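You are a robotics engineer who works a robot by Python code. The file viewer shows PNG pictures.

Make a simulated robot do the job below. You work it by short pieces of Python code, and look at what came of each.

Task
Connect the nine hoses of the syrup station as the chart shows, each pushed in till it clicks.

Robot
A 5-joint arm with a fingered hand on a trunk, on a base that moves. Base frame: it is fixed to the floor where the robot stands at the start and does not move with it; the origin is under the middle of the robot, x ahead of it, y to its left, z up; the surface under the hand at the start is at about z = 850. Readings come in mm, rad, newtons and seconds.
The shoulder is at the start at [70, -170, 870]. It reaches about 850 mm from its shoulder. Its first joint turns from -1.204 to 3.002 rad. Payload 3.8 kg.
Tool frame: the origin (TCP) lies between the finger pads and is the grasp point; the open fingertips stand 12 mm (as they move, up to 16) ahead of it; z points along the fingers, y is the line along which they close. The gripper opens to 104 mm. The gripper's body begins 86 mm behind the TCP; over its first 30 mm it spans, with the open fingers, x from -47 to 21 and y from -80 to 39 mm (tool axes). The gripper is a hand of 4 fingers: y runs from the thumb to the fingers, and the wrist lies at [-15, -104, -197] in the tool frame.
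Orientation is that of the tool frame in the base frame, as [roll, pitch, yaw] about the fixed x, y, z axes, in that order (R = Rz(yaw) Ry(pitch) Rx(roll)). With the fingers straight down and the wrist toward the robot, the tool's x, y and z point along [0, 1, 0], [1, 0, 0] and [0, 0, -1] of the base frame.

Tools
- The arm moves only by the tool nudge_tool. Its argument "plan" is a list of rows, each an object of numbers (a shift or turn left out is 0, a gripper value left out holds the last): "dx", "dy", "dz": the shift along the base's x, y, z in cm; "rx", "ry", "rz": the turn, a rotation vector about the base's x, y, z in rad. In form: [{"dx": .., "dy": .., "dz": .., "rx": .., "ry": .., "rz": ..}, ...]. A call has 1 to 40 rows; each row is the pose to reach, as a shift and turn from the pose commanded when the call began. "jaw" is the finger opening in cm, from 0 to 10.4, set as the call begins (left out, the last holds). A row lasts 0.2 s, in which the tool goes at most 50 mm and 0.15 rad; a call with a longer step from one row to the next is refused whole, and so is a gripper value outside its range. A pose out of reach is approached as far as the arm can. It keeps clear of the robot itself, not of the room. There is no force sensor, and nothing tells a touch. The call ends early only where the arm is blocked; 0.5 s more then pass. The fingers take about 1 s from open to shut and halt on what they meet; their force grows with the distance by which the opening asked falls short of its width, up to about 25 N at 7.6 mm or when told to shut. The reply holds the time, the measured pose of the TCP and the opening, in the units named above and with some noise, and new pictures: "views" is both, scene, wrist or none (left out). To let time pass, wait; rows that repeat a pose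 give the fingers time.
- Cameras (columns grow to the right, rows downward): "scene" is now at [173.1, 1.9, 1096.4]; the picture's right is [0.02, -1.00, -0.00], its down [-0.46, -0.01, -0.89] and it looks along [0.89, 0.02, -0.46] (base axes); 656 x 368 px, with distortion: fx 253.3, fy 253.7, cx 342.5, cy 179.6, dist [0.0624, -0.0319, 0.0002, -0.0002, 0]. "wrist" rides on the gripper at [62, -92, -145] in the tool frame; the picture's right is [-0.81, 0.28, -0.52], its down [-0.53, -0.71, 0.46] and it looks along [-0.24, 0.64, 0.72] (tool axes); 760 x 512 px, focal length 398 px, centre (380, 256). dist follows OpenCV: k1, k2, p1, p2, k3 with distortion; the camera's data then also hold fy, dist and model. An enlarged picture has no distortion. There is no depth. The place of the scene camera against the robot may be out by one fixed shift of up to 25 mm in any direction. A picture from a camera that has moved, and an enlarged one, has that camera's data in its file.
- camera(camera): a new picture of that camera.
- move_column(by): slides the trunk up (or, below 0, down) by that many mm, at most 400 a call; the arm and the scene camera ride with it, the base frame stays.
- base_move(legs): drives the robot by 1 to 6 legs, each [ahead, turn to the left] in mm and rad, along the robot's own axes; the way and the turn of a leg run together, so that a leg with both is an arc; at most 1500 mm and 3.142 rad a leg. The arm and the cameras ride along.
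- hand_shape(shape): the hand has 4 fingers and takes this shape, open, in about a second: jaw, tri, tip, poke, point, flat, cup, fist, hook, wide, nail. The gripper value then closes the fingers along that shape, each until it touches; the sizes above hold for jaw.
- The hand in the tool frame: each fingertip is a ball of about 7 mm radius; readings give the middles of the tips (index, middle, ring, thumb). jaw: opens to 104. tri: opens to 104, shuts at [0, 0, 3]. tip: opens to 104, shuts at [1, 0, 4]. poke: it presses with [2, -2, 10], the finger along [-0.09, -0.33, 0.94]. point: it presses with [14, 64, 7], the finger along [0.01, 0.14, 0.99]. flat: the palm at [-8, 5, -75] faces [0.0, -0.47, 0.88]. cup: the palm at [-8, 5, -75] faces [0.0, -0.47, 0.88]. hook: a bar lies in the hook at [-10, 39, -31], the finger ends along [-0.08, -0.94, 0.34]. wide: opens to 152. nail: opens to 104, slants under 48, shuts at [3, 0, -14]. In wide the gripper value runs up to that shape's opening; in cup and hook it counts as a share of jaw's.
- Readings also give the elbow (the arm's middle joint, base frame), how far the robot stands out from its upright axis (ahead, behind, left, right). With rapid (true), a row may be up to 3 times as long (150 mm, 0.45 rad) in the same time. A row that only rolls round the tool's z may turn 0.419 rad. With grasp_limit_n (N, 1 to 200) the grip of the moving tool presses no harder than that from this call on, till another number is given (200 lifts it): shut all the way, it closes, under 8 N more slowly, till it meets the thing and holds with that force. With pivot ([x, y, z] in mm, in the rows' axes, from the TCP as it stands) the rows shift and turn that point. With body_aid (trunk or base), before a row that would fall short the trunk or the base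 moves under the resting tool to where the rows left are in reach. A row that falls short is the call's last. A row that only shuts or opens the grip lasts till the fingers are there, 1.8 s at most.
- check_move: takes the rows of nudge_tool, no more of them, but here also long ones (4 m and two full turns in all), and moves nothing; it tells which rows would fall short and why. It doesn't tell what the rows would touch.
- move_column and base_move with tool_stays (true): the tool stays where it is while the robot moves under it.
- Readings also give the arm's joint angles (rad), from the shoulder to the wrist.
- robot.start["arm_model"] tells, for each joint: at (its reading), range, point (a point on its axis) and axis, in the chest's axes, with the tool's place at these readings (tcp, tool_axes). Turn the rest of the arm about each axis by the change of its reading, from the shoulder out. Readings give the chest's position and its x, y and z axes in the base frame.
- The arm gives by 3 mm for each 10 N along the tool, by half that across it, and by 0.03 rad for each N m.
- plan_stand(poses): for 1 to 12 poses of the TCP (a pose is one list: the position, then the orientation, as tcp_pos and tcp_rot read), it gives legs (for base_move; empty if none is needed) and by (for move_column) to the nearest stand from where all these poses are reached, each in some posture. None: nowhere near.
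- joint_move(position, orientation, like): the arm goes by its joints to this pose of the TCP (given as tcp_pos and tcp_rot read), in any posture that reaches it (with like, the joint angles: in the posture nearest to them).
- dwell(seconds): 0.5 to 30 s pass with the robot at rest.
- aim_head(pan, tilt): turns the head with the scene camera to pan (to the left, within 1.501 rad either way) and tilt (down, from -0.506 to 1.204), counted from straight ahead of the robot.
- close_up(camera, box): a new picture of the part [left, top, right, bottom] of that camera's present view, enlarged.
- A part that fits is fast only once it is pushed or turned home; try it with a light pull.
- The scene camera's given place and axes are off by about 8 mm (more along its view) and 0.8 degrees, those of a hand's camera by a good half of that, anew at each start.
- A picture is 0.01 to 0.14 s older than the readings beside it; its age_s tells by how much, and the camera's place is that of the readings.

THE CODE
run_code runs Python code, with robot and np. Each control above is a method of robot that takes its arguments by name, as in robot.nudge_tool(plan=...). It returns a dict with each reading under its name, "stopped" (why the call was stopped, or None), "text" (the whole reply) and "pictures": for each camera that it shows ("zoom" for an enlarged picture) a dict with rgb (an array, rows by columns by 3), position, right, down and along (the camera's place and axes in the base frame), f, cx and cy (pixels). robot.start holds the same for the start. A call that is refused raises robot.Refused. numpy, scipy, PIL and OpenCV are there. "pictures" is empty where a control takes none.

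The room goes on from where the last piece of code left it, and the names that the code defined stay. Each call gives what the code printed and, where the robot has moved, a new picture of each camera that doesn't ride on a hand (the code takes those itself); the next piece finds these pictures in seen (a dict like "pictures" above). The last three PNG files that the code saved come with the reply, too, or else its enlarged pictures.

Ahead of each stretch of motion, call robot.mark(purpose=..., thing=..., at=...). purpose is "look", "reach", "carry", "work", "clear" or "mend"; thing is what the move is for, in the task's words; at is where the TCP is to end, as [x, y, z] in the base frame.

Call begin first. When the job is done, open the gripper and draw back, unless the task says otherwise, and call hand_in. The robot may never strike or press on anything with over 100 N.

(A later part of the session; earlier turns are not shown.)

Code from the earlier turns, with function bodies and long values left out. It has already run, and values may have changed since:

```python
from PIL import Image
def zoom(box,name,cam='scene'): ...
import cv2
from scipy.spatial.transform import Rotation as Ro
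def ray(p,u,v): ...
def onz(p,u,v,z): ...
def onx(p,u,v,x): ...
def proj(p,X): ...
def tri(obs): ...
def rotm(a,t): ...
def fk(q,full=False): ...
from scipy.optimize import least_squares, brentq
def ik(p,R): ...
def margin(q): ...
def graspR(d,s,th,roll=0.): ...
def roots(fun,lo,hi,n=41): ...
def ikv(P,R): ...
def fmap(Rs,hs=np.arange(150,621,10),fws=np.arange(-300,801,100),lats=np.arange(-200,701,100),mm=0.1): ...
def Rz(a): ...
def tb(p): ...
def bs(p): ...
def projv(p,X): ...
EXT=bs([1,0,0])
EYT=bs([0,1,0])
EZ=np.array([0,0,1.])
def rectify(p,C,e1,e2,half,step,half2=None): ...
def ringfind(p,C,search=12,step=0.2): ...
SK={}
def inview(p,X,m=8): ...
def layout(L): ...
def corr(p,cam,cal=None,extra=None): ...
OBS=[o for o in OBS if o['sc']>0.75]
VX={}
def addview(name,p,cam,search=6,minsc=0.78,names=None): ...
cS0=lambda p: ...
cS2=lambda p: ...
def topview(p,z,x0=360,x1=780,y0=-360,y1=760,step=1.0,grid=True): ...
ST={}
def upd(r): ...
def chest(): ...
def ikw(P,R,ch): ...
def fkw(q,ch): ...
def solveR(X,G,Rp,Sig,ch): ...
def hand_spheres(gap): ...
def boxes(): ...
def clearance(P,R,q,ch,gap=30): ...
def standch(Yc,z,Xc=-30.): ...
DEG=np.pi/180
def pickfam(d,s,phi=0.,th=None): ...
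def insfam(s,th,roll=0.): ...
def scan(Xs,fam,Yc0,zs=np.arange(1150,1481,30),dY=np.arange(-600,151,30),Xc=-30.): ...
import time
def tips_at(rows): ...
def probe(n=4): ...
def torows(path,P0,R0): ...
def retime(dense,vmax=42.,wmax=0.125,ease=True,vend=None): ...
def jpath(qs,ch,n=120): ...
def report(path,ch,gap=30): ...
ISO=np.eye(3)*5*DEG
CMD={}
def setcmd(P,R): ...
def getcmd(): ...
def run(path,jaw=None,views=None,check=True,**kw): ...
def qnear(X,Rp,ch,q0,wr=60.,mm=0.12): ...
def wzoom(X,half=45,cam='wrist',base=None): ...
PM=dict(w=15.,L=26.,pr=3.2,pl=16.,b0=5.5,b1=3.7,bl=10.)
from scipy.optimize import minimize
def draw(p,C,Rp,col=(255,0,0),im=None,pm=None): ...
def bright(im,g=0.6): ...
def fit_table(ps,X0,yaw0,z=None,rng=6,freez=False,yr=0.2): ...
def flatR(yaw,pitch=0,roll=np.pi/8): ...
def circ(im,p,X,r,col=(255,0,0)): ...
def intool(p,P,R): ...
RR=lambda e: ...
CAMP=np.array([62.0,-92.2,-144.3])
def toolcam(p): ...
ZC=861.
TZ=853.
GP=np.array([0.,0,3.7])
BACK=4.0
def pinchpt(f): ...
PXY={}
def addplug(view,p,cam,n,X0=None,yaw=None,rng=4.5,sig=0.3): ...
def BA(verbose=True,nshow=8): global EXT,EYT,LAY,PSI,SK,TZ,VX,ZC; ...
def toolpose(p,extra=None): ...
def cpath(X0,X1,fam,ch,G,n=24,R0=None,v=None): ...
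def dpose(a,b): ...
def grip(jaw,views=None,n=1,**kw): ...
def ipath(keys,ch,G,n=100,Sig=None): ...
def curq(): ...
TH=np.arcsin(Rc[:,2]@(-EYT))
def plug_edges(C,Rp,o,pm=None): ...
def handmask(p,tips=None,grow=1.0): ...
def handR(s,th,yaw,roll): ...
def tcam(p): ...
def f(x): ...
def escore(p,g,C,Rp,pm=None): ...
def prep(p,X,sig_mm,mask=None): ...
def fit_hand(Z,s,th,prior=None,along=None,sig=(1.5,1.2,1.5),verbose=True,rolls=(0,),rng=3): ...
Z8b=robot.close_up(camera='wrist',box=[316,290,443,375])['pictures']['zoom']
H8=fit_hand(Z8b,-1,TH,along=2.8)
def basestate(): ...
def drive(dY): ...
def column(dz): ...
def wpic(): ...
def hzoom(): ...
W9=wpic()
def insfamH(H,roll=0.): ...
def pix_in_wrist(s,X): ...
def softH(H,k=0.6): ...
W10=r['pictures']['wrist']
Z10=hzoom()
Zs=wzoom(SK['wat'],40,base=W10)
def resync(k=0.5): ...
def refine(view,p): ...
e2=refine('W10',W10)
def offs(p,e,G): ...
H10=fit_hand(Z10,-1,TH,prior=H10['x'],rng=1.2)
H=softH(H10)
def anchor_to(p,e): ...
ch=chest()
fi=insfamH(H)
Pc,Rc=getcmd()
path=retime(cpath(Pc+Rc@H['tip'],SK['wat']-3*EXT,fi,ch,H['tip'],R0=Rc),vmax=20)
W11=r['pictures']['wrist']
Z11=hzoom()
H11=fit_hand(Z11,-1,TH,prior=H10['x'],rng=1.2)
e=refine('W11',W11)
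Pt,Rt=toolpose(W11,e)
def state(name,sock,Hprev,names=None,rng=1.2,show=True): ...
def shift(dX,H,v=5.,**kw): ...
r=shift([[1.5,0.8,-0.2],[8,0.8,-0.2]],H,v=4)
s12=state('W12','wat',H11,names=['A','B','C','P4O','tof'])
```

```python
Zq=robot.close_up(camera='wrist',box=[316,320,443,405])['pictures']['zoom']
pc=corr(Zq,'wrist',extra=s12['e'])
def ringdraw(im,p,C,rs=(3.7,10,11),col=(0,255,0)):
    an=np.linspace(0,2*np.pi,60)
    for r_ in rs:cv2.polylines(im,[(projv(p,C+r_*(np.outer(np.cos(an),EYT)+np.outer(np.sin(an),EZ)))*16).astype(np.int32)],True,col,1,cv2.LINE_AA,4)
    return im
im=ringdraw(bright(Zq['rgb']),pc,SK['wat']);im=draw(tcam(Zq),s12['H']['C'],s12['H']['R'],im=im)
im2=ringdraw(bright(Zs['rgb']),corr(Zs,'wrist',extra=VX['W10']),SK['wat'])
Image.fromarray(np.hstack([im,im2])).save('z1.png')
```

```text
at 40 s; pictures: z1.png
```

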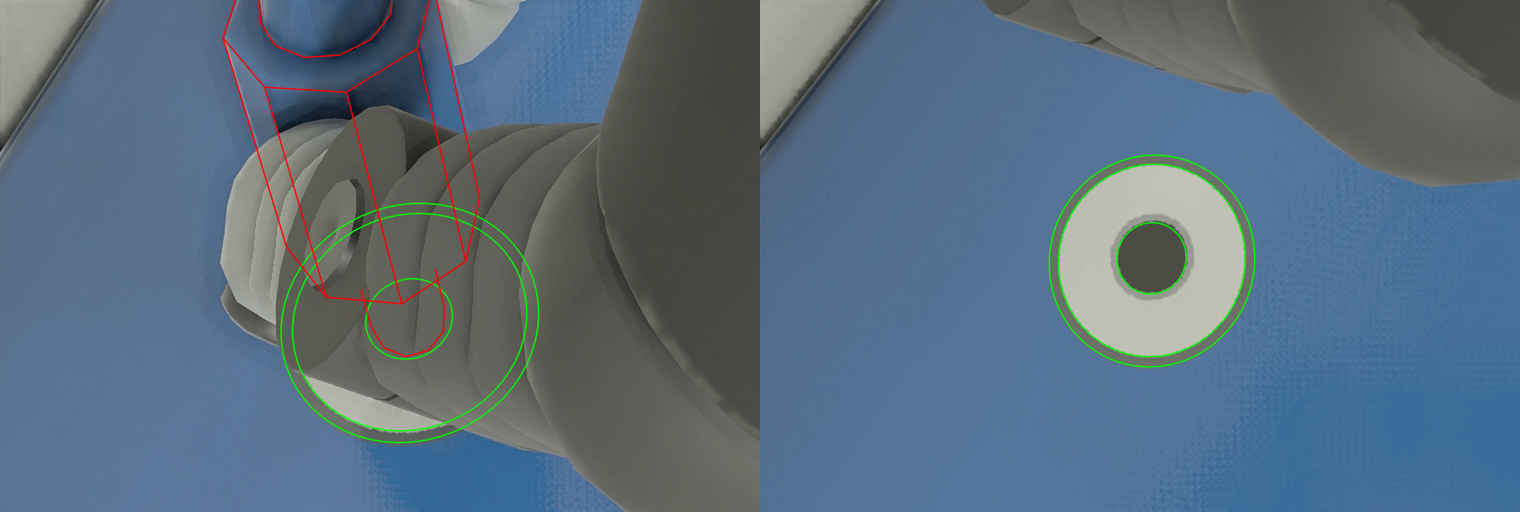

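```python
def realign(s,dX,k=1.0,v=3.,n=8,**kw):
    """turn the hand about the pin tip so that the plug (as measured in s) points along the socket, while shifting by dX"""
    H=s['H'];Pc,Rc=getcmd();X0=Pc+Rc@H['tip'];e=s['R']@H['e'];rv=np.cross(e,EXT)*k
    Sig=np.array([EXT*12*DEG,EYT*0.02*DEG,EZ*0.02*DEG]).T
    dense=[solveR(X0+bs(dX)*t,H['tip'],Ro.from_rotvec(rv*min(1,t*1.5)).as_matrix()@Rc,Sig,chest()) for t in np.linspace(0,1,n)]
    print('turn deg',(tb(rv)/DEG).round(1),'roll',round(dense[-1]['u'][0]*12,1))
    return run(retime(dense,vmax=v,wmax=0.04,ease=False),**kw)
r=realign(s12,[2,0,0],k=0.9)
s13=state('W13','wat',s12['H'],names=['A','B','C','P4O','tof'],rng=2.4)
```

```text
turn deg [0.  2.4 4.9] roll 3.0
t 41.3 tcp [ 697.1 -231.8  903.4] err [-3.4  2.9  1.4] [1. 6. 1.] gap 7.6 trunk+0 stopped: None
in hand: along,side,up [ 1.47 -1.59 -3.67] pitch,yaw,roll deg [-3.2 -8.7 14.2] score 0.62 tip [-18.3  -5.9  27.6]
W13  A:0.85(-1.6,0.8) B:0.82(-1.4,0.6) C:0.81(-1.4,0.6) tof:0.87(-2.4,0.2)
W13 rings 4 extra [-0.3  0.5  0.3 -0.4  0.3 -0.1] cost 0.5
tip rel socket [0.8 1.3 0.2] face [-15.2   1.    0.4] axis [ 0.999 -0.042  0.017] tool-cmd [-3.6  2.4  0.8] tips [[1.8, 10.1, 3.9], [3.8, -12.5, 2.3]]
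at 41 s; pictures: scene, w.png
```

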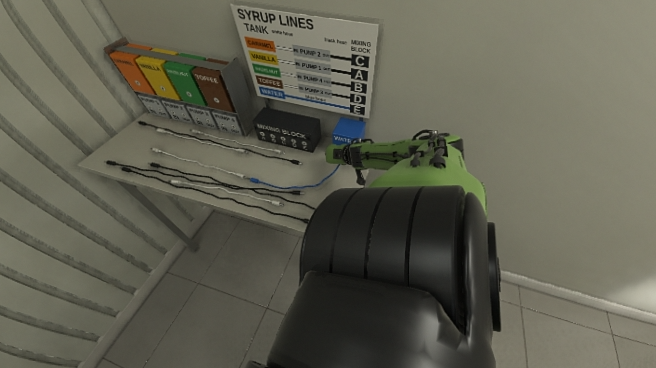

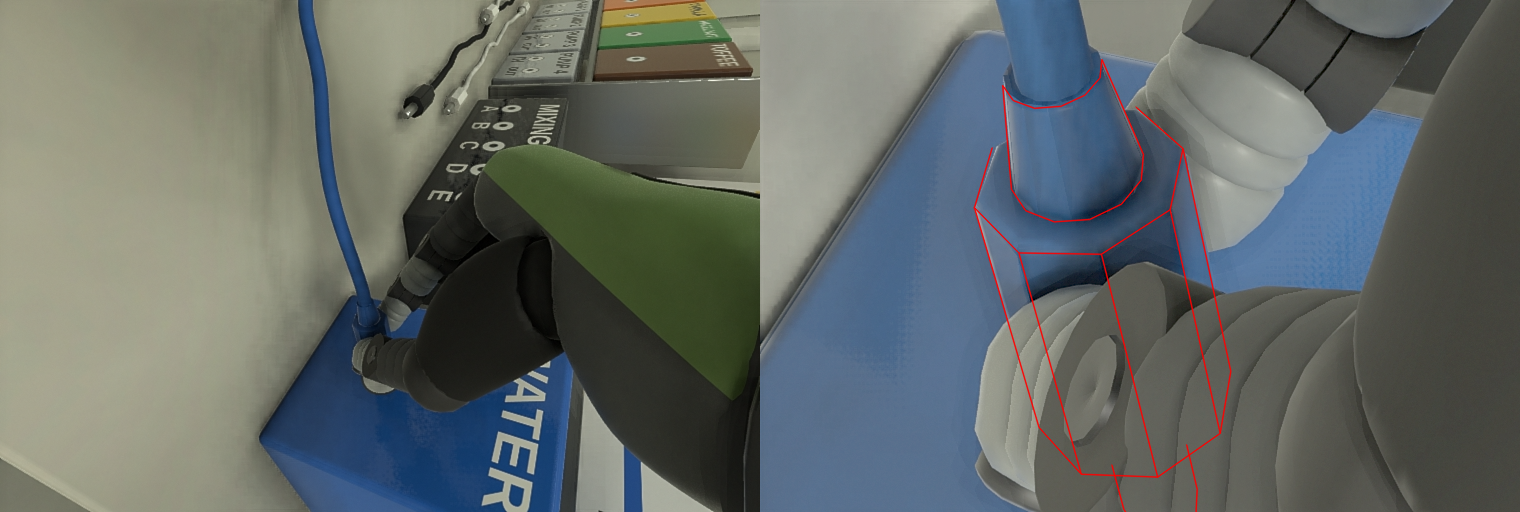

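```python
Sx=dict(seen['scene']);Sx['hd']=ST['xyh'][2]
Zx=wzoom(SK['wat'],120,'scene',Sx)
Zq=robot.close_up(camera='wrist',box=[316,320,443,405])['pictures']['zoom']
im=ringdraw(bright(Zq['rgb']),corr(Zq,'wrist',extra=s13['e']),SK['wat']);im=draw(tcam(Zq),s13['H']['C'],s13['H']['R'],im=im)
Image.fromarray(ringdraw(bright(Zx['rgb']),corr(Zx,'scene'),SK['wat'],rs=(10,))).save('z1.png');Image.fromarray(im).save('z2.png')
```

```text
at 41 s; pictures: z1.png, z2.png
```

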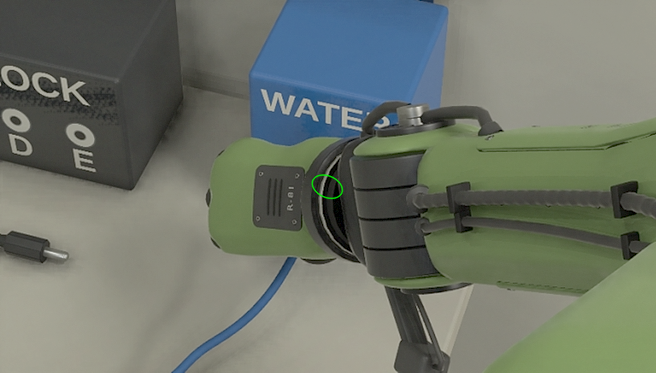

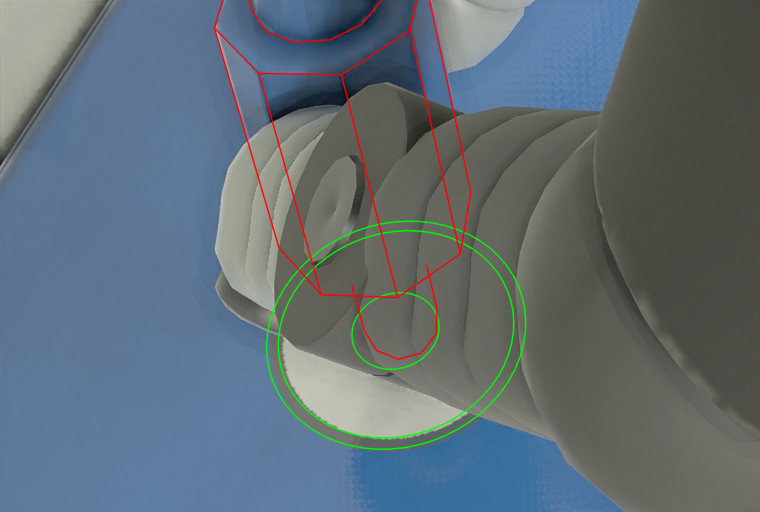

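```python
r=shift([[-1,3.2,0.3]],s13['H'],v=2)
s14=state('W14','wat',s13['H'],names=['A','B','C','P4O','tof'],rng=2.4)
```

```text
t 42.1 tcp [ 697.4 -230.4  902.6] err [-2.1  1.1  0.3] [-0. -2.  0.] gap 7.6 trunk+0 stopped: None
in hand: along,side,up [ 1.95 -2.24 -3.46] pitch,yaw,roll deg [ -3.4 -12.   16.3] score 0.61 tip [-18.6  -8.3  27.5]
W14  A:0.83(-1.0,-0.6) B:0.82(-0.8,-0.4) C:0.81(-0.4,-0.4) P4O:0.79(-2.2,-0.6) tof:0.83(-1.8,-1.4)
W14 rings 5 extra [ 1.9 -1.1  1.2  0.  -0.4 -0.3] cost 0.7
tip rel socket [1.2 1.4 0.6] face [-14.8   1.7   0.6] axis [ 0.994 -0.103  0.031] tool-cmd [-2.8  1.1  0.2] tips [[1.8, 10.1, 3.9], [3.8, -13.3, 2.9]]
at 42 s; pictures: scene, w.png
```

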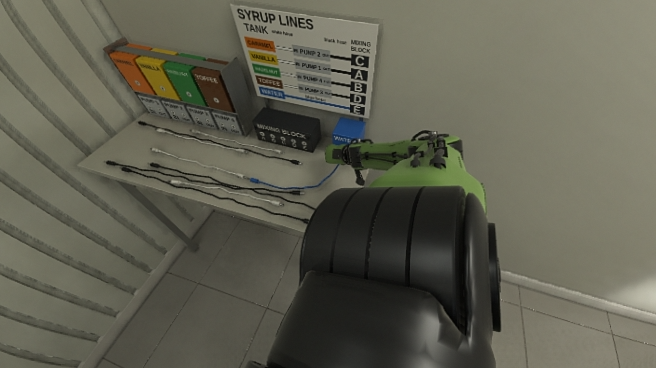

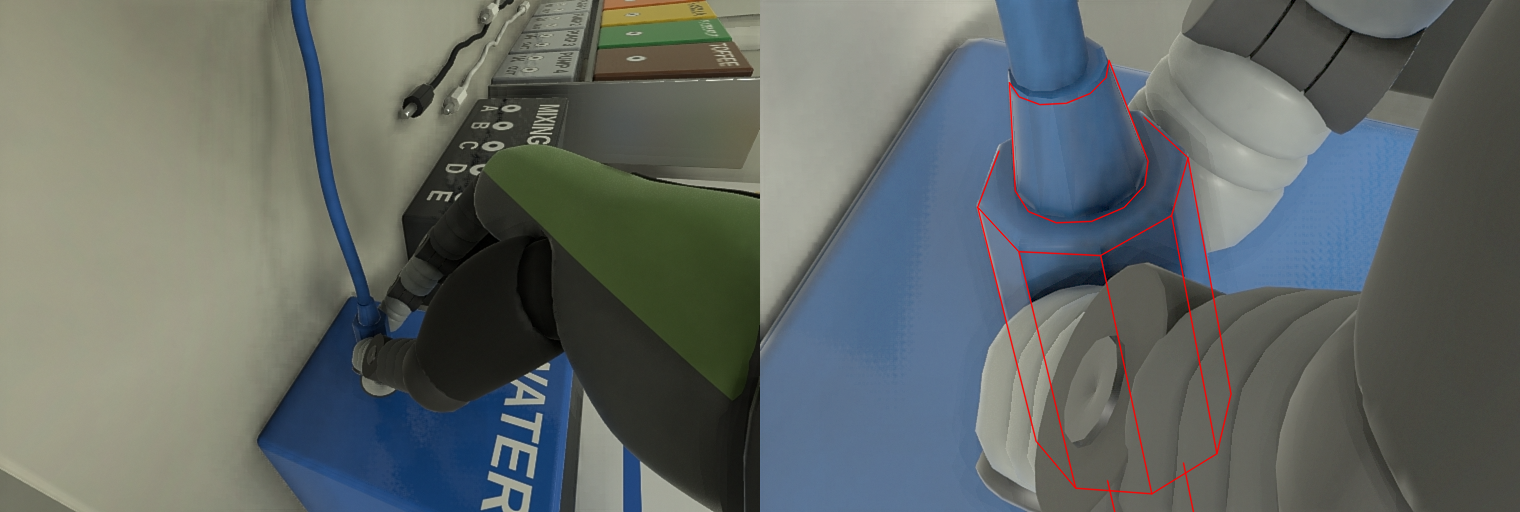

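```python
Zq=robot.close_up(camera='wrist',box=[316,325,443,410])['pictures']['zoom']
im=ringdraw(bright(Zq['rgb']),corr(Zq,'wrist',extra=s14['e']),SK['wat']);im=draw(tcam(Zq),s14['H']['C'],s14['H']['R'],im=im)
Image.fromarray(np.hstack([im,bright(Zq['rgb'])])).save('z2.png')
c1=lambda im:cv2.resize(im[30:320,190:490],None,fx=2.4,fy=2.4,interpolation=cv2.INTER_CUBIC)
Image.fromarray(np.hstack([c1(bright(s14['Z']['rgb'])),c1(s14['H']['im'])])).save('z1.png')
```

```text
at 42 s; pictures: z2.png, z1.png
```

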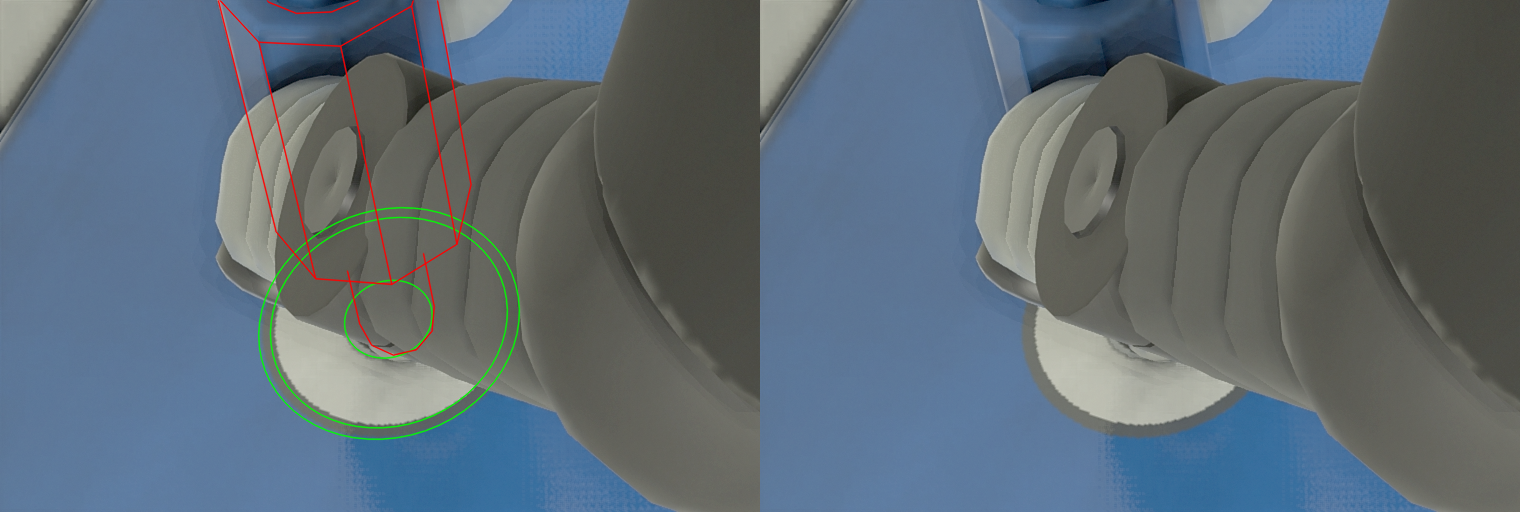

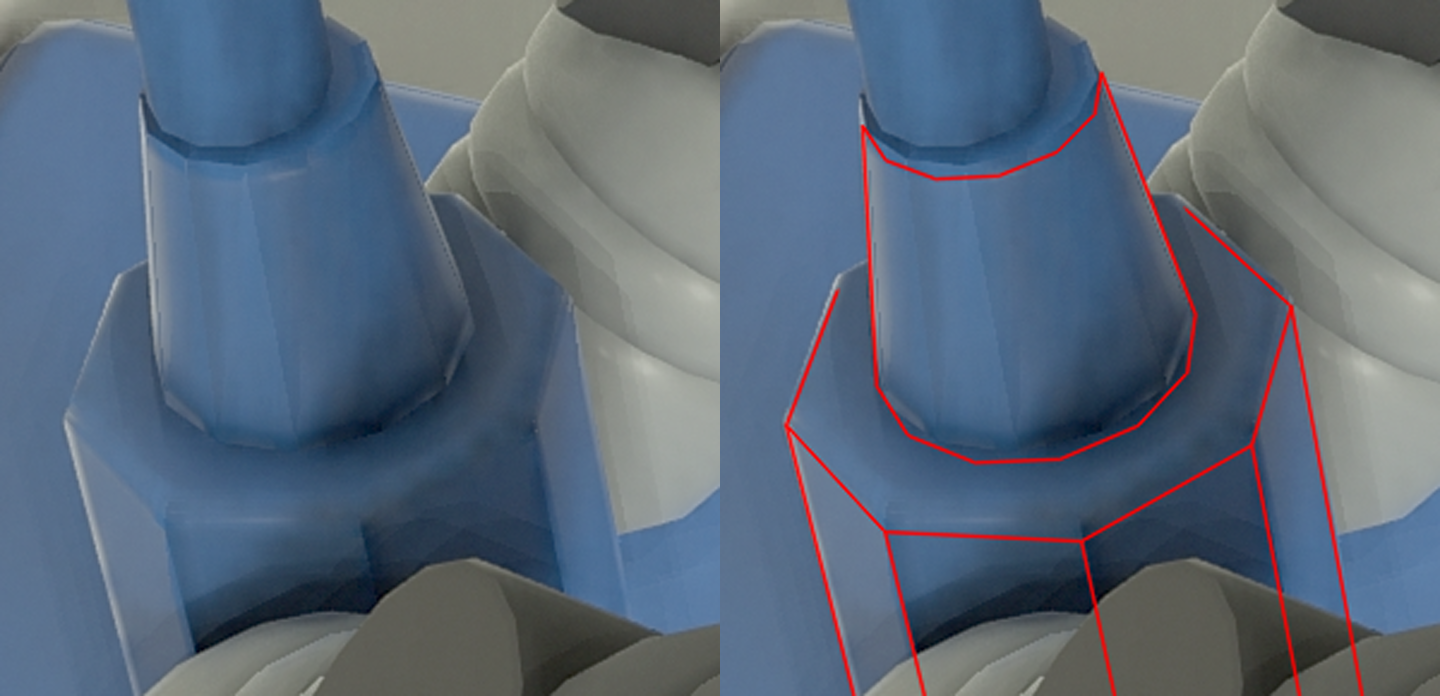

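```python
acc=np.mean([robot.close_up(camera='wrist',box=[316,325,443,410])['pictures']['zoom']['rgb'].astype(float) for i in range(4)],0)
c2=lambda im:cv2.resize(im[290:400,320:470],None,fx=5,fy=5,interpolation=cv2.INTER_CUBIC)
Image.fromarray(np.hstack([c2(bright(acc,0.7)),c2(im)])).save('z1.png')
Pc,Rc=getcmd()
print('probe',dpose(probe(8),(Pc,Rc)))
# exact commanded position: midpoint of the fingertips under a half turn
def cmdpos(n=6):
    T=[]
    for k in range(n):
        o=(k+0.5)/n-0.5;s=0
        for rv in ([0,0,0],[np.pi,0,0],[0,np.pi,0],[0,0,np.pi]):
            t,_=tips_at([dict(dx=o/10,dy=o/10,dz=o/10,rx=rv[0],ry=rv[1],rz=rv[2])]);s=s+t.mean(0)-o
        T.append(s/4)
    return np.mean(T,0)
cp=cmdpos();print('true cmd - my cmd',tb(cp-Pc),'tcp - true cmd',tb(ST['P']-cp),'cam - true cmd',tb(s14['P']-cp),'fk',tb(fkw(ST['q'],chest())[0]-cp))
```

```text
probe (array([2.2, 0.5, 1. ]), array([ 16., -13., -19.]))
true cmd - my cmd [1.853 0.474 0.901] tcp - true cmd [-3.93   0.578 -0.567] cam - true cmd [-4.608  0.593 -0.673] fk [-3.918  2.005 -0.488]
at 42 s; pictures: scene, z1.png
```

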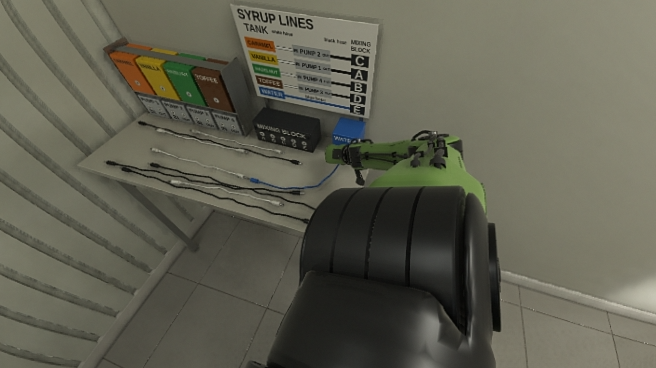

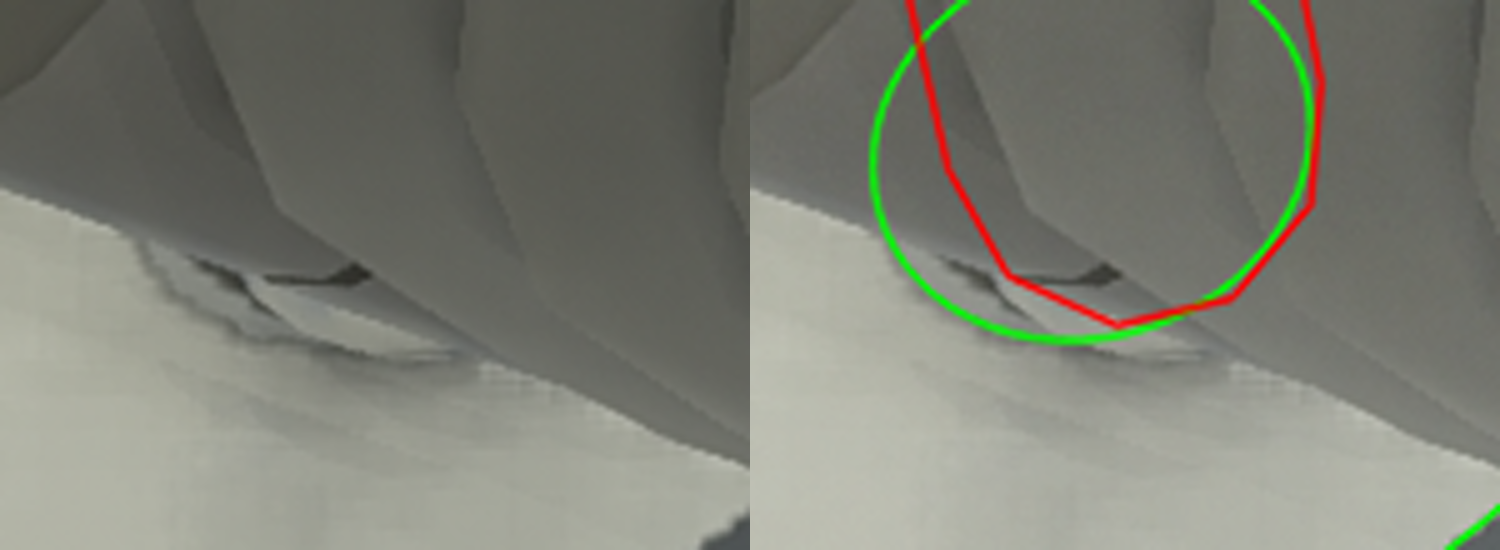

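```python
from scipy.optimize import differential_evolution
_pe=plug_edges
def plug_edges(C,Rp,o,pm=None):
    m=pm or PM;e,s,u=Rp.T;rr=m['w']/2/np.cos(np.pi/8);segs=[]
    an=np.pi/8+np.arange(8)*np.pi/4;V=rr*(np.outer(np.cos(an),s)+np.outer(np.sin(an),u))
    F=C+e*m['L']/2;B=C-e*m['L']/2;B1=B+e*m['ch']
    N=np.outer(np.cos(an+np.pi/8),s)+np.outer(np.sin(an+np.pi/8),u)
    vis=((o-C)@N.T-m['w']/2)>0
    w=o-C;cs=w@e/np.linalg.norm(w);w=w-e*(w@e);w/=np.linalg.norm(w);t=np.cross(e,w);ct=cs/np.sqrt(1-cs*cs)
    fv=(o-F)@e>0;bv=cs<-0.15
    for i in range(8):
        j=(i+1)%8
        if vis[i] or vis[i-1]:segs.append((B1+V[i],F+V[i],1.0 if vis[i]!=vis[i-1] else 0.5))
        if vis[i] or (fv and (abs(N[i]@t)>0.45 or ct<0.1)):segs.append((F+V[i],F+V[j],1.))
        if vis[i]:segs.append((B1+V[i],B1+V[j],0.5 if cs<0.2 else 1.))
        elif bv:
            ta,tb_=V[i]@t,V[j]@t
            for sg in (1,-1):
                a_,b_=sg*ta-4.4,sg*tb_-4.4
                if a_>0 and b_>0:segs.append((B1+V[i],B1+V[j],1.5))
                elif a_>0.3 or b_>0.3:
                    M=B1+V[i]+(V[j]-V[i])*a_/(a_-b_);segs.append((B1+V[i] if a_>0 else B1+V[j],M,1.5))
    hid=max(0,-ct*6.5);hb=max(0,ct*4)
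    Tc=F+e*(m['pl']-m['pr'])
    for sg in(1,-1):
        if hid<m['pl']-m['pr']:segs.append((F+e*hid+sg*t*m['pr'],Tc+sg*t*m['pr'],1.5))
        if hb<m['bl']:segs.append((B-e*hb+sg*t*(m['b0']+(m['b1']-m['b0'])*hb/m['bl']),B-e*m['bl']+sg*t*m['b1'],1. if bv else 0.7))
    if hid<m['pl']+1:
        vd=(o-Tc)/np.linalg.norm(o-Tc);e2=e-vd*(e@vd);e2/=np.linalg.norm(e2)
        A=[Tc+m['pr']*(np.cos(a)*t+np.sin(a)*e2) for a in np.linspace(0,np.pi,6)]
        segs+=[(A[i],A[i+1],1.5) for i in range(5)]
    if bv:
        for c_,r_,aa in ((B,m['b0'],np.linspace(0,np.pi,7)),(B-e*m['bl'],m['b1'],np.linspace(-0.6,np.pi+0.6,9))):
            A=[c_+r_*(np.cos(a)*t+np.sin(a)*w) for a in aa]
            segs+=[(A[i],A[i+1],1.6) for i in range(len(A)-1)]
    return segs
def hzoom(n=4,box=[316,290,443,375]):
    zs=[robot.close_up(camera='wrist',box=box)['pictures']['zoom'] for i in range(n)]
    z=dict(zs[0]);z['rgb']=np.mean([q['rgb'].astype(np.float32) for q in zs],0).round().astype(np.uint8);z['tips']=ST['tips'].copy();return z
def fit_hand(Z,s,th,prior=None,along=None,sig=(3,2.5,3),verbose=True,rng=3,ang=12,seed=0):
    p=tcam(Z);m=handmask(Z,Z.get('tips'),grow=1.3);R0=handR(s,th,0,0)
    piv=-11. if s<0 else 8.
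    pr=np.array([BACK if along is None else along,-1.5,0,0,0,0.])
    if prior is not None:pr=prior.copy()
    Rf=lambda y:handR(s,th+y[3]/15,y[4]/15,np.pi/8+y[5]/8)
    vd=GP-p['position'];vd/=np.linalg.norm(vd);e1=np.cross(vd,R0[:,2]);e1/=np.linalg.norm(e1);Bm=np.array([e1,np.cross(vd,e1),vd]).T
    P0=GP+R0@pr[:3]+Rf(pr)[:,0]*piv
    def f(y):R=Rf(y);return P0+Bm@y[:3]-R[:,0]*piv,R
    def cost(y,g):return -escore(p,g,*f(y))+0.003*(y[2]/2)**2+0.0005*(y[3]**2+y[4]**2)
    a_=ang*DEG*15
    bd=[(-rng,rng),(-rng,rng),(-2.5,2.5),(pr[3]-a_,pr[3]+a_),(pr[4]-a_,pr[4]+a_),(pr[5]-3.2,pr[5]+3.2)]
    g=prep(p,GP,0.17,m)
    de=differential_evolution(cost,bd,args=(g,),popsize=12,maxiter=70,tol=0.002,seed=seed,polish=False,strategy='rand1bin',mutation=(0.3,0.7),recombination=0.8,x0=[0,0,0,*pr[3:]])
    g=prep(p,GP,0.1,m)
    def nm(x,st):
        r=minimize(cost,x,args=(g,),method='Nelder-Mead',options=dict(initial_simplex=np.vstack([x,x+np.eye(6)*st]),xatol=0.01,fatol=1e-4,maxfev=600));return r.fun,r.x
    o=np.argsort(de.population_energies)[:4]
    sc,y=min([nm(de.population[i],0.2) for i in o],key=lambda t:t[0]);sc,y=nm(y,0.2)
    C,Rp=f(y);x=np.concatenate([R0.T@(C-GP),y[3:]]);H=dict(x=x,C=C,R=Rp,e=Rp[:,0],F=C+Rp[:,0]*PM['L']/2,sc=-sc,s=s,th=th)
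    H['tip']=H['F']+H['e']*PM['pl'];H['im']=draw(p,C,Rp,im=bright(Z['rgb']))
    if verbose:print('in hand: along,side,up',x[:3].round(2),'pitch,yaw,roll deg',(np.array([x[3]/15,x[4]/15,x[5]/8])/DEG).round(1),'score %.2f'%-sc,'tip',H['tip'].round(1),'px',projv(tcam(dict(f=397.6,cx=380.,cy=256.)),H['tip']).round(1))
    return H
def softH(H,k=1):return H
t0=time.time()
Z14=hzoom()
HH=[fit_hand(Z,-1,TH,prior=Hp['x']) for Z,Hp in ((Z14,s14['H']),(s13['Z'],s13['H']),(s12['Z'],s12['H']),(Z11,H11),(Z10,H10),(Z8b,H8))]
print(time.time()-t0)
for s_,Hn in zip((s14,s13,s12),HH):print(tb(s_['P']+s_['R']@Hn['tip']-SK['wat']))
Pt,Rt=toolpose(W11,VX['W11']);print(tb(Pt+Rt@HH[3]['tip']-SK['wat']))
c1=lambda im:cv2.resize(im[30:340,190:490],None,fx=1.6,fy=1.6,interpolation=cv2.INTER_CUBIC)
Image.fromarray(np.hstack([c1(HH[i]['im']) for i in (0,1,3)])).save('z1.png')
```

```text
in hand: along,side,up [ 1.88 -1.78 -3.66] pitch,yaw,roll deg [ -4.  -12.3  14.8] score 0.64 tip [-18.6  -7.9  27.4] px [383.5 380.8]
in hand: along,side,up [ 1.13 -2.04 -3.39] pitch,yaw,roll deg [-3.7 -9.6 15.5] score 0.69 tip [-18.4  -6.9  27. ] px [384.2 378.4]
in hand: along,side,up [ 1.57 -2.26 -2.59] pitch,yaw,roll deg [-3.1 -7.1 16.4] score 0.69 tip [-19.2  -5.9  27.1] px [385.9 377.4]
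in hand: along,side,up [ 3.05 -2.59 -2.26] pitch,yaw,roll deg [-1.9 -2.8 13.3] score 0.69 tip [-20.1  -4.   28.5] px [386.8 375.5]
in hand: along,side,up [ 3.33 -2.16 -2.31] pitch,yaw,roll deg [-1.  -0.9 13.8] score 0.77 tip [-20.   -2.6  29.1] px [386.7 373.1]
in hand: along,side,up [ 3.19 -2.    0.08] pitch,yaw,roll deg [-0.8 -1.   7.5] score 0.79 tip [-21.6  -2.5  27.5] px [391.  373.6]
51.58139228820801
[ 0.878 -0.617  1.612]
[ 0.437 -1.291  1.688]
[ 0.304 -1.803  1.75 ]
[-2.151 -1.812  1.078]
at 42 s; pictures: z1.png
```

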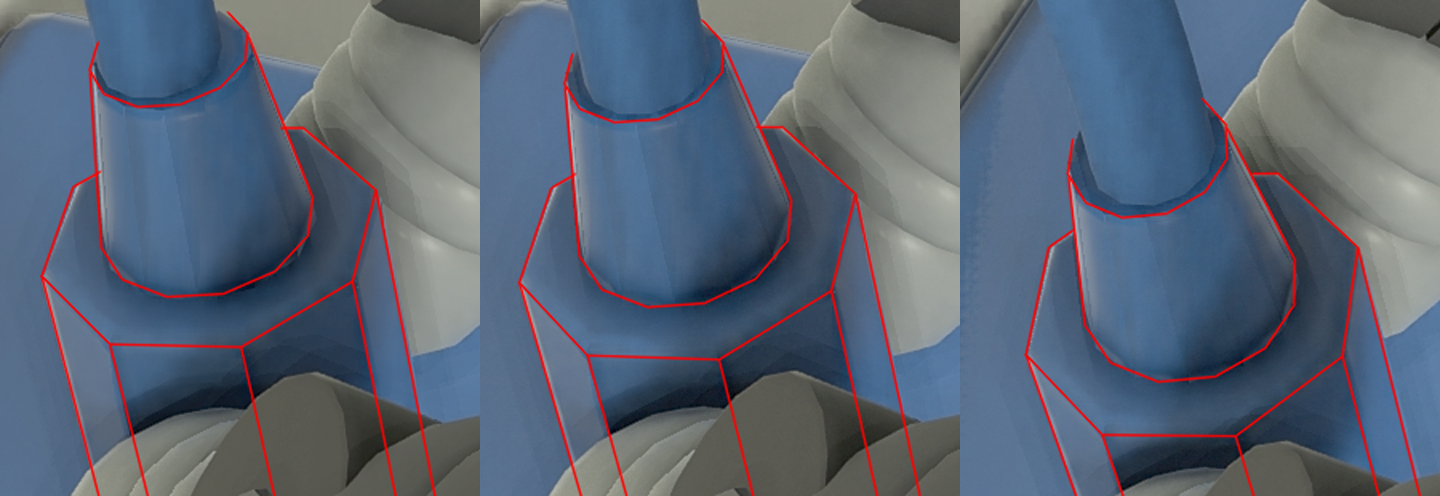

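```python
def state(name,sock,Hprev,names=None,rng=2.5,show=True,ang=10):
    W=wpic();Z=hzoom();Hn=fit_hand(Z,Hprev['s'],Hprev['th'],prior=Hprev['x'],rng=rng,ang=ang)
    addview(name,W,'wrist',names=names,search=5)
    e=refine(name,W);Pt,Rt=toolpose(W,e)
    rel=tb(Pt+Rt@Hn['tip']-SK[sock]);Pc,Rc=getcmd()
    print('tip rel socket',rel.round(1),'axis',tb(Rt@Hn['e']).round(3),'tool-cmd',tb(Pt-Pc).round(1),'tcp-cmd',tb(ST['P']-Pc).round(1),'tips',ST['tips'][[0,3]].tolist())
    im=ringdraw(Hn['im'].copy(),corr(Z,'wrist',extra=e),SK[sock])
    if show:Image.fromarray(np.hstack([W['rgb'],im])).save('w.png')
    return dict(W=W,Z=Z,H=Hn,e=e,rel=rel,P=Pt,R=Rt,im=im)
Pc,Rc=getcmd();setcmd(cp,Rc)
robot.mark(purpose='mend',thing='blue hose plug, missed the WATER socket by 2 mm',at=[float(v) for v in ST['P']-5*EXT])
r=shift([[-8.5,0,-1.0]],HH[0],v=5)
s15=state('W15','wat',HH[1],names=['A','B','C','P4O','tof'],rng=3)
```

```text
t 43.0 tcp [ 694.6 -228.6  903.3] err [1.7 2.4 1.2] [-1. -3.  4.] gap 6.8 trunk+0 stopped: None
in hand: along,side,up [-1.   -1.61 -7.  ] pitch,yaw,roll deg [ 6.3 -9.7 37.9] score 0.22 tip [-10.5  -6.5  30.9] px [367.5 372.4]
W15  A:0.86(-0.4,-0.8) B:0.83(-0.4,-0.8) tof:0.84(-0.6,-1.6)
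W15 rings 3 extra [ 1.9 -0.4  0.9  0.4 -0.   0.1] cost 1.2
tip rel socket [-6.4 -0.  -7.8] axis [ 0.987 -0.081 -0.136] tool-cmd [-0.2  1.  -0.7] tcp-cmd [1.7 2.4 1.2] tips [[3.8, -8.3, -3.2], [-6.3, 2.2, -2.9]]
at 44 s; pictures: scene, w.png
```

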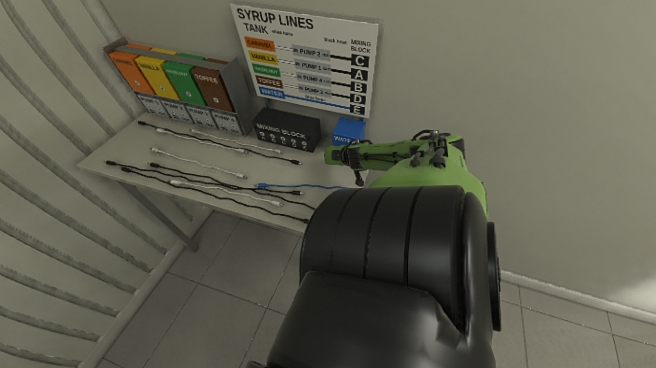

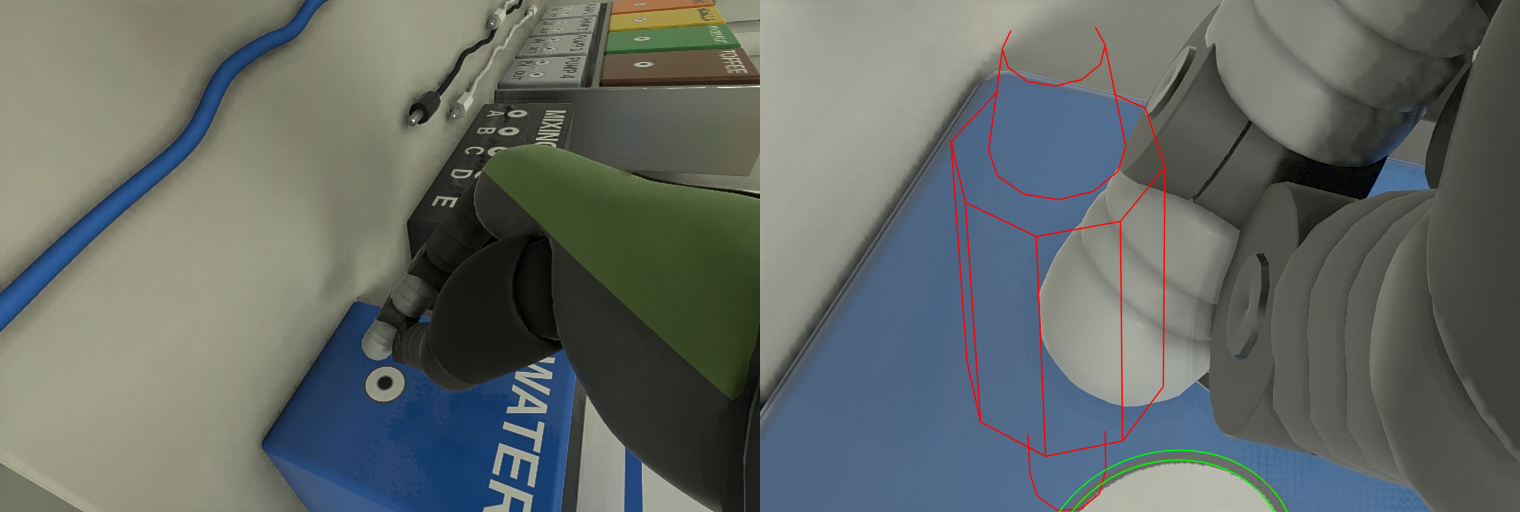

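```python
Sx=dict(seen['scene']);Sx['hd']=ST['xyh'][2]
z=zoom([230,135,400,231],'z1.png')
W=s15['W'];pc=corr(W,'wrist',extra=s15['e'])
for u,v in ((0,312),(100,222),(200,128),(225,75),(310,10)):print(tb(onz(pc,u,v,TZ+2.7)))
pz=corr(dict(z,hd=ST['xyh'][2]),'scene')
print(tb(s15['P']+s15['R']@CAMP))
```

```text
[ 607.764 -311.735  853.678]
[ 602.864 -282.365  853.678]
[ 594.752 -239.567  853.678]
[ 583.88  -220.919  853.678]
[ 575.548 -162.13   853.678]
[ 556.163 -329.172  969.904]
at 44 s; pictures: z1.png
```

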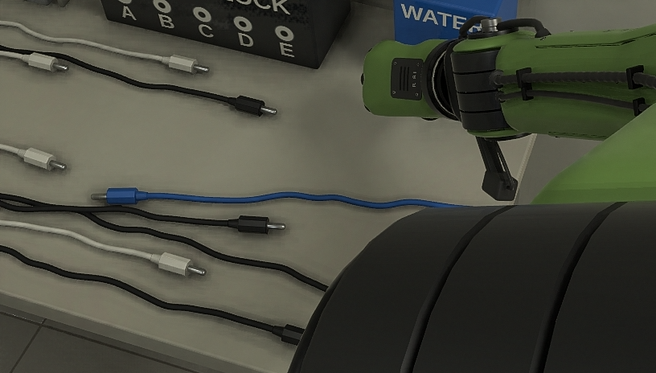

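```python
print('bL',tb(onz(pz,121,195,ZC)),tb(onz(pz,300,195,TZ+3)),'k3R',tb(onz(pz,253,225,ZC)),'k1R',tb(onz(pz,250,105,ZC)),PXY['k1R'])
for u,v in ((300,503),(150,400),(0,300)):print('edge',tb(onz(corr(W9,'wrist',extra=VX['W9']),u,v,TZ)))
def hand_spheres(gap):
    h=gap/2;k=np.clip((gap-10)/20,0,1)
    return np.array([[1,h+14,-20,8],[4,33+h*0.25,-45,9],[6,27,-85,12],[0,-h-17,-25,9],[0,-36-h*0.3,-50,12],[0,-55,-95,22],[-10,10,-36+5*k,8],[-27,8,-41+5*k,8],[-28,33,-47,9],[-13,0,-105,35],[-13,-45,-125,35],[-15,-75,-160,42],[-15,-104,-197,45],[62,-92,-145,25]],float)
THP={1:28*DEG,-1:31*DEG}
print(basestate())
d=bs([0.2,-0.98,0]);X=bs([612,-352,ZC-3])
fam=pickfam(d,-1)
o=scan([X,X-fam[0][:,2]*50],fam,-515,dY=np.arange(-300,121,30),Xc=-20)
for u,y,z,m,s in o[:22]:print('%.2f'%u,y,z,'%.2f'%m,s['q'],s['u'])
Xi=SK['wat']-17*EXT
o=scan([Xi,Xi-60*EXT],insfam(-1,31*DEG),-515,dY=np.arange(-300,121,30),Xc=-20,zs=[1360,1390,1420])
for u,y,z,m,s in o[:26]:print('%.2f'%u,y,z,'%.2f'%m,s['q'],round(s['u'][0]*12),clearance(s['P'],s['R'],s['q'],standch(y,z,-20),10))
```

```text
bL [512.643  11.378 858.978] [ 566.817 -145.052  853.978] k3R [ 518.656 -119.461  858.978] k1R [653.173 -55.974 858.978] [657.546 -54.948]
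edge [ 850.673 -330.773  850.978]
edge [ 631.216 -332.467  850.978]
edge [ 551.685 -333.745  850.978]
(np.float64(-21.20796726013065), np.float64(-516.6769248037822), np.float64(-0.008545390648299511))
0.05 -725 1210 0.14 [ 0.329  0.877  1.296 -1.805  0.806] [ 0.045 -0.008  0.008]
0.12 -455 1480 0.71 [-0.382  0.739  1.046 -1.057  1.328] [-0.092  0.071  0.03 ]
0.18 -545 1450 0.61 [-0.181  0.744  1.051 -1.2    1.2  ] [ 0.163 -0.083 -0.015]
0.29 -695 1300 0.30 [ 0.189  0.817  1.199 -1.608  0.933] [ 0.279 -0.07   0.035]
0.30 -665 1330 0.33 [ 0.102  0.808  1.191 -1.56   0.98 ] [-0.284  0.08  -0.026]
0.40 -575 1420 0.52 [-0.123  0.764  1.107 -1.319  1.142] [-0.368  0.157  0.012]
0.43 -485 1480 0.72 [-0.302  0.73   1.011 -1.064  1.288] [ 0.348 -0.238 -0.082]
0.48 -695 1270 0.22 [ 0.205  0.846  1.256 -1.701  0.89 ] [-0.461  0.105 -0.064]
0.51 -425 1480 0.69 [-0.462  0.748  1.076 -1.036  1.373] [-0.358  0.322  0.159]
0.53 -725 1240 0.21 [ 0.302  0.85   1.251 -1.727  0.849] [ 0.51  -0.105  0.084]
0.59 -635 1390 0.49 [ 0.022  0.766  1.094 -1.377  1.07 ] [ 0.552 -0.199  0.021]
0.62 -635 1360 0.38 [ 0.02   0.796  1.174 -1.496  1.03 ] [-0.588  0.188 -0.034]
0.66 -605 1390 0.44 [-0.055  0.781  1.147 -1.417  1.084] [-0.619  0.226 -0.011]
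0.69 -515 1450 0.59 [-0.26   0.755  1.095 -1.215  1.229] [-0.606  0.328  0.082]
0.70 -395 1480 0.60 [-0.543  0.756  1.099 -1.001  1.426] [-0.425  0.48   0.275]
0.72 -605 1420 0.56 [-0.045  0.75   1.056 -1.286  1.122] [ 0.662 -0.275 -0.004]
0.74 -665 1360 0.43 [ 0.097  0.779  1.12  -1.45   1.02 ] [ 0.704 -0.224  0.052]
1.11 -515 1480 0.73 [-0.223  0.72   0.969 -1.059  1.254] [ 0.931 -0.584 -0.161]
1.12 -725 1270 0.28 [ 0.281  0.823  1.199 -1.642  0.891] [ 1.081 -0.249  0.161]
1.14 -695 1240 0.15 [ 0.226  0.875  1.305 -1.786  0.846] [-1.103  0.223 -0.174]
1.15 -575 1450 0.64 [-0.102  0.732  1.001 -1.176  1.174] [ 1.032 -0.503 -0.06 ]
1.16 -695 1330 0.39 [ 0.178  0.789  1.134 -1.506  0.974] [ 1.109 -0.316  0.117]
0.04 -455 1420 0.32 [-0.613  1.078  0.915  0.17   0.678] 0 (8.9, 'ringKn', 'water')
0.08 -485 1390 0.24 [-0.682  1.183  1.034  0.076  0.796] -1 (8.9, 'ringKn', 'water')
0.39 -485 1420 0.43 [-0.497  1.034  0.847  0.225  0.628] 5 (8.9, 'ringKn', 'water')
0.39 -515 1390 0.39 [-0.549  1.121  0.97   0.126  0.726] 5 (8.9, 'ringKn', 'water')
0.44 -425 1420 0.22 [-0.72   1.117  0.965  0.13   0.722] -5 (8.9, 'ringKn', 'water')
0.46 -545 1360 0.34 [-0.58   1.204  1.052  0.062  0.819] 5 (8.9, 'ringKn', 'water')
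0.82 -395 1420 0.12 [-0.817  1.149  1.001  0.102  0.758] -10 (8.9, 'ringKn', 'water')
0.85 -515 1420 0.54 [-0.365  0.983  0.749  0.305  0.57 ] 10 (8.9, 'ringKn', 'water')
0.87 -545 1390 0.52 [-0.41   1.057  0.885  0.194  0.654] 10 (8.9, 'ringKn', 'water')
0.98 -575 1360 0.51 [-0.423  1.12   0.97   0.127  0.726] 12 (8.9, 'ringKn', 'water')
1.39 -575 1390 0.65 [-0.259  0.99   0.765  0.291  0.578] 17 (8.9, 'ringKn', 'water')
1.46 -545 1420 0.54 [-0.193  0.919  0.573  0.454  0.495] 17 (8.9, 'ringKn', 'water')
1.52 -605 1360 0.66 [-0.265  1.041  0.859  0.215  0.636] 18 (8.9, 'ringKn', 'water')
2.11 -605 1390 0.49 [-0.047  0.907  0.527  0.494  0.481] 25 (8.9, 'ringKn', 'water')
2.11 -635 1360 0.66 [-0.085  0.959  0.691  0.353  0.542] 25 (8.9, 'ringKn', 'water')
at 44 s; pictures: none, as the robot has not moved
```

```python
ch=chest();Pc,Rc=getcmd()
hov=solveR(bs([600,-296,915]),GP,*fam,ch);print(hov['q'],hov['u'])
v1=solveR(Pc+Rc@GP-35*EXT+15*EZ,GP,Ro.from_rotvec(0.15*Ro.from_matrix(hov['R']@Rc.T).as_rotvec()).as_matrix()@Rc,ISO,ch)
path=retime(jpath([curq(),v1['q'],hov['q']],ch),vmax=35);report(path,ch)
for s in path:print(tb(s['P']).round(0),end=' ')
robot.mark(purpose='mend',thing='blue hose plug that slipped out',at=[float(v) for v in bs([612,-350,860])])
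r=run(path,jaw=32,views='wrist')
W16=r['pictures']['wrist'];print(ST['tips'])
Image.fromarray(W16['rgb']).save('w.png')
```

```text
[-0.156  0.819  1.314 -1.587  1.078] [-2.764  0.961 -0.019]
rows 15 min clear (34.1, 'ringPIP', 'water') min margin 0.42
[ 684. -227.  905.] [ 662. -219.  912.] [ 655. -224.  917.] [ 664. -241.  918.] [ 671. -257.  920.] [ 675. -270.  922.] [ 676. -282.  923.] [ 675. -291.  924.] [ 670. -298.  924.] [ 663. -303.  924.] [ 653. -306.  923.] [ 641. -306.  922.] [ 625. -303.  920.] [ 607. -297.  918.] [ 600. -294.  918.] t 47.1 tcp [ 598.1 -294.5  917.7] err [-1.5 -0.8 -0.2] [-3.  0.  4.] gap 31.7 trunk+0 stopped: None
[[  2.   22.8   3.3]
 [ -8.5  -3.7 -47. ]
 [-25.4  -6.6 -56.2]
 [  0.6 -24.1   3.3]]
at 47 s; pictures: scene, w.png
```

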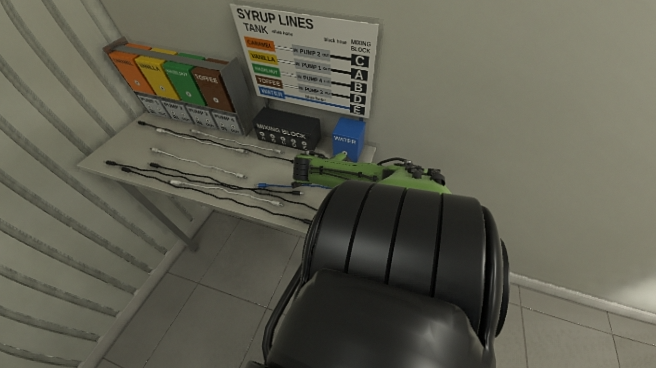

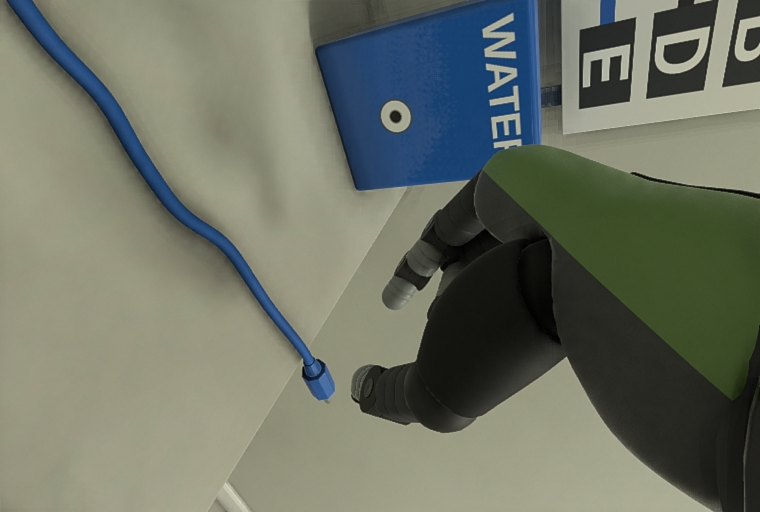

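```python
def fit_free(ps,X0,yaw0,pitch0=0.,rng=(6,6,6),yr=0.25,pr_=0.25,masks=None,roll0=np.pi/8,rr=np.pi/8,zsig=None,sg=0.25,seed=0,it=70):
    """X0 in table axes; ps: corrected pictures"""
    masks=masks or [None]*len(ps)
    f=lambda y:(bs(np.array(X0)+y[:3]),flatR(yaw0+y[3]/15,pitch0+y[4]/15,roll0+y[5]/8))
    def cost(y,gs):return -sum(escore(p,g,*f(y)) for p,g in zip(ps,gs))/len(ps)+(0.01*(y[2]/zsig)**2+0.01*(y[4]/0.5)**2 if zsig else 0)
    bd=[(-r_,r_) for r_ in rng]+[(-yr*15,yr*15),(-pr_*15,pr_*15),(-rr*8,rr*8)]
    gs=[prep(p,bs(X0),sg*1.6,m) for p,m in zip(ps,masks)]
    de=differential_evolution(cost,bd,args=(gs,),popsize=12,maxiter=it,tol=0.003,seed=seed,polish=False,strategy='rand1bin',mutation=(0.3,0.7),recombination=0.85,x0=np.zeros(6))
    gs=[prep(p,bs(X0),sg*0.6,m) for p,m in zip(ps,masks)]
    def nm(x,st):
        r=minimize(cost,x,args=(gs,),method='Nelder-Mead',bounds=[(a-0.5,b+0.5) if b>0.2 else (a,b) for a,b in bd],options=dict(initial_simplex=np.vstack([x,x+np.eye(6)*st]),xatol=0.01,fatol=1e-4,maxfev=700));return r.fun,r.x
    sc,y=min([nm(de.population[i],0.3) for i in np.argsort(de.population_energies)[:3]],key=lambda t:t[0]);sc,y=nm(y,0.2)
    C,R=f(y);o=dict(C=C,R=R,X=tb(C),yaw=yaw0+y[3]/15,pitch=pitch0+y[4]/15,roll=roll0+y[5]/8,sc=-sc)
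    print('plug at',o['X'].round(1),'yaw %.1f pitch %.1f roll %.1f score %.2f'%(o['yaw']/DEG,o['pitch']/DEG,o['roll']/DEG,-sc));return o
addview('W16',W16,'wrist',names=['wat']);e16=refine('W16',W16)
pc=corr(W16,'wrist',extra=e16)
Xb=tb(onz(pc,309,360,TZ+2.5));print('boot end',Xb,'hose',tb(onz(pc,270,305,TZ+2.7)),'edge',tb(onz(pc,320,330,TZ)),tb(onz(pc,290,375,TZ)))
Z16=robot.close_up(camera='wrist',box=[255,338,382,423])['pictures']['zoom'];p16=corr(Z16,'wrist',extra=e16)
o_,d_=ray(pc,319,381);X0=tb(o_+d_*((np.linalg.norm(bs(Xb)-o_))+19));print(X0)
f16=fit_free([p16],X0,-80*DEG,-15*DEG,rng=(7,9,8),yr=0.3,pr_=0.3,masks=[handmask(Z16)])
Image.fromarray(draw(p16,f16['C'],f16['R'],im=bright(Z16['rgb']))).save('z1.png')
print('boot end',tb(f16['C']-23*f16['R'][:,0]))
```

```text
W16  wat:0.81(2.8,0.4)
W16 rings 1 extra [-0.2  0.2 -1.7 -1.3 -1.9  0.1] cost 2.4
boot end [ 611.921 -336.631  853.478] hose [ 603.815 -287.148  853.678] edge [ 633.947 -333.834  850.978] [ 596.562 -332.089  850.978]
[ 615.216 -359.721  850.095]
plug at [ 615.6 -358.8  849.9] yaw -78.9 pitch -9.5 roll 23.2 score 1.72
boot end [ 611.255 -336.509  853.705]
at 47 s; pictures: z1.png
```

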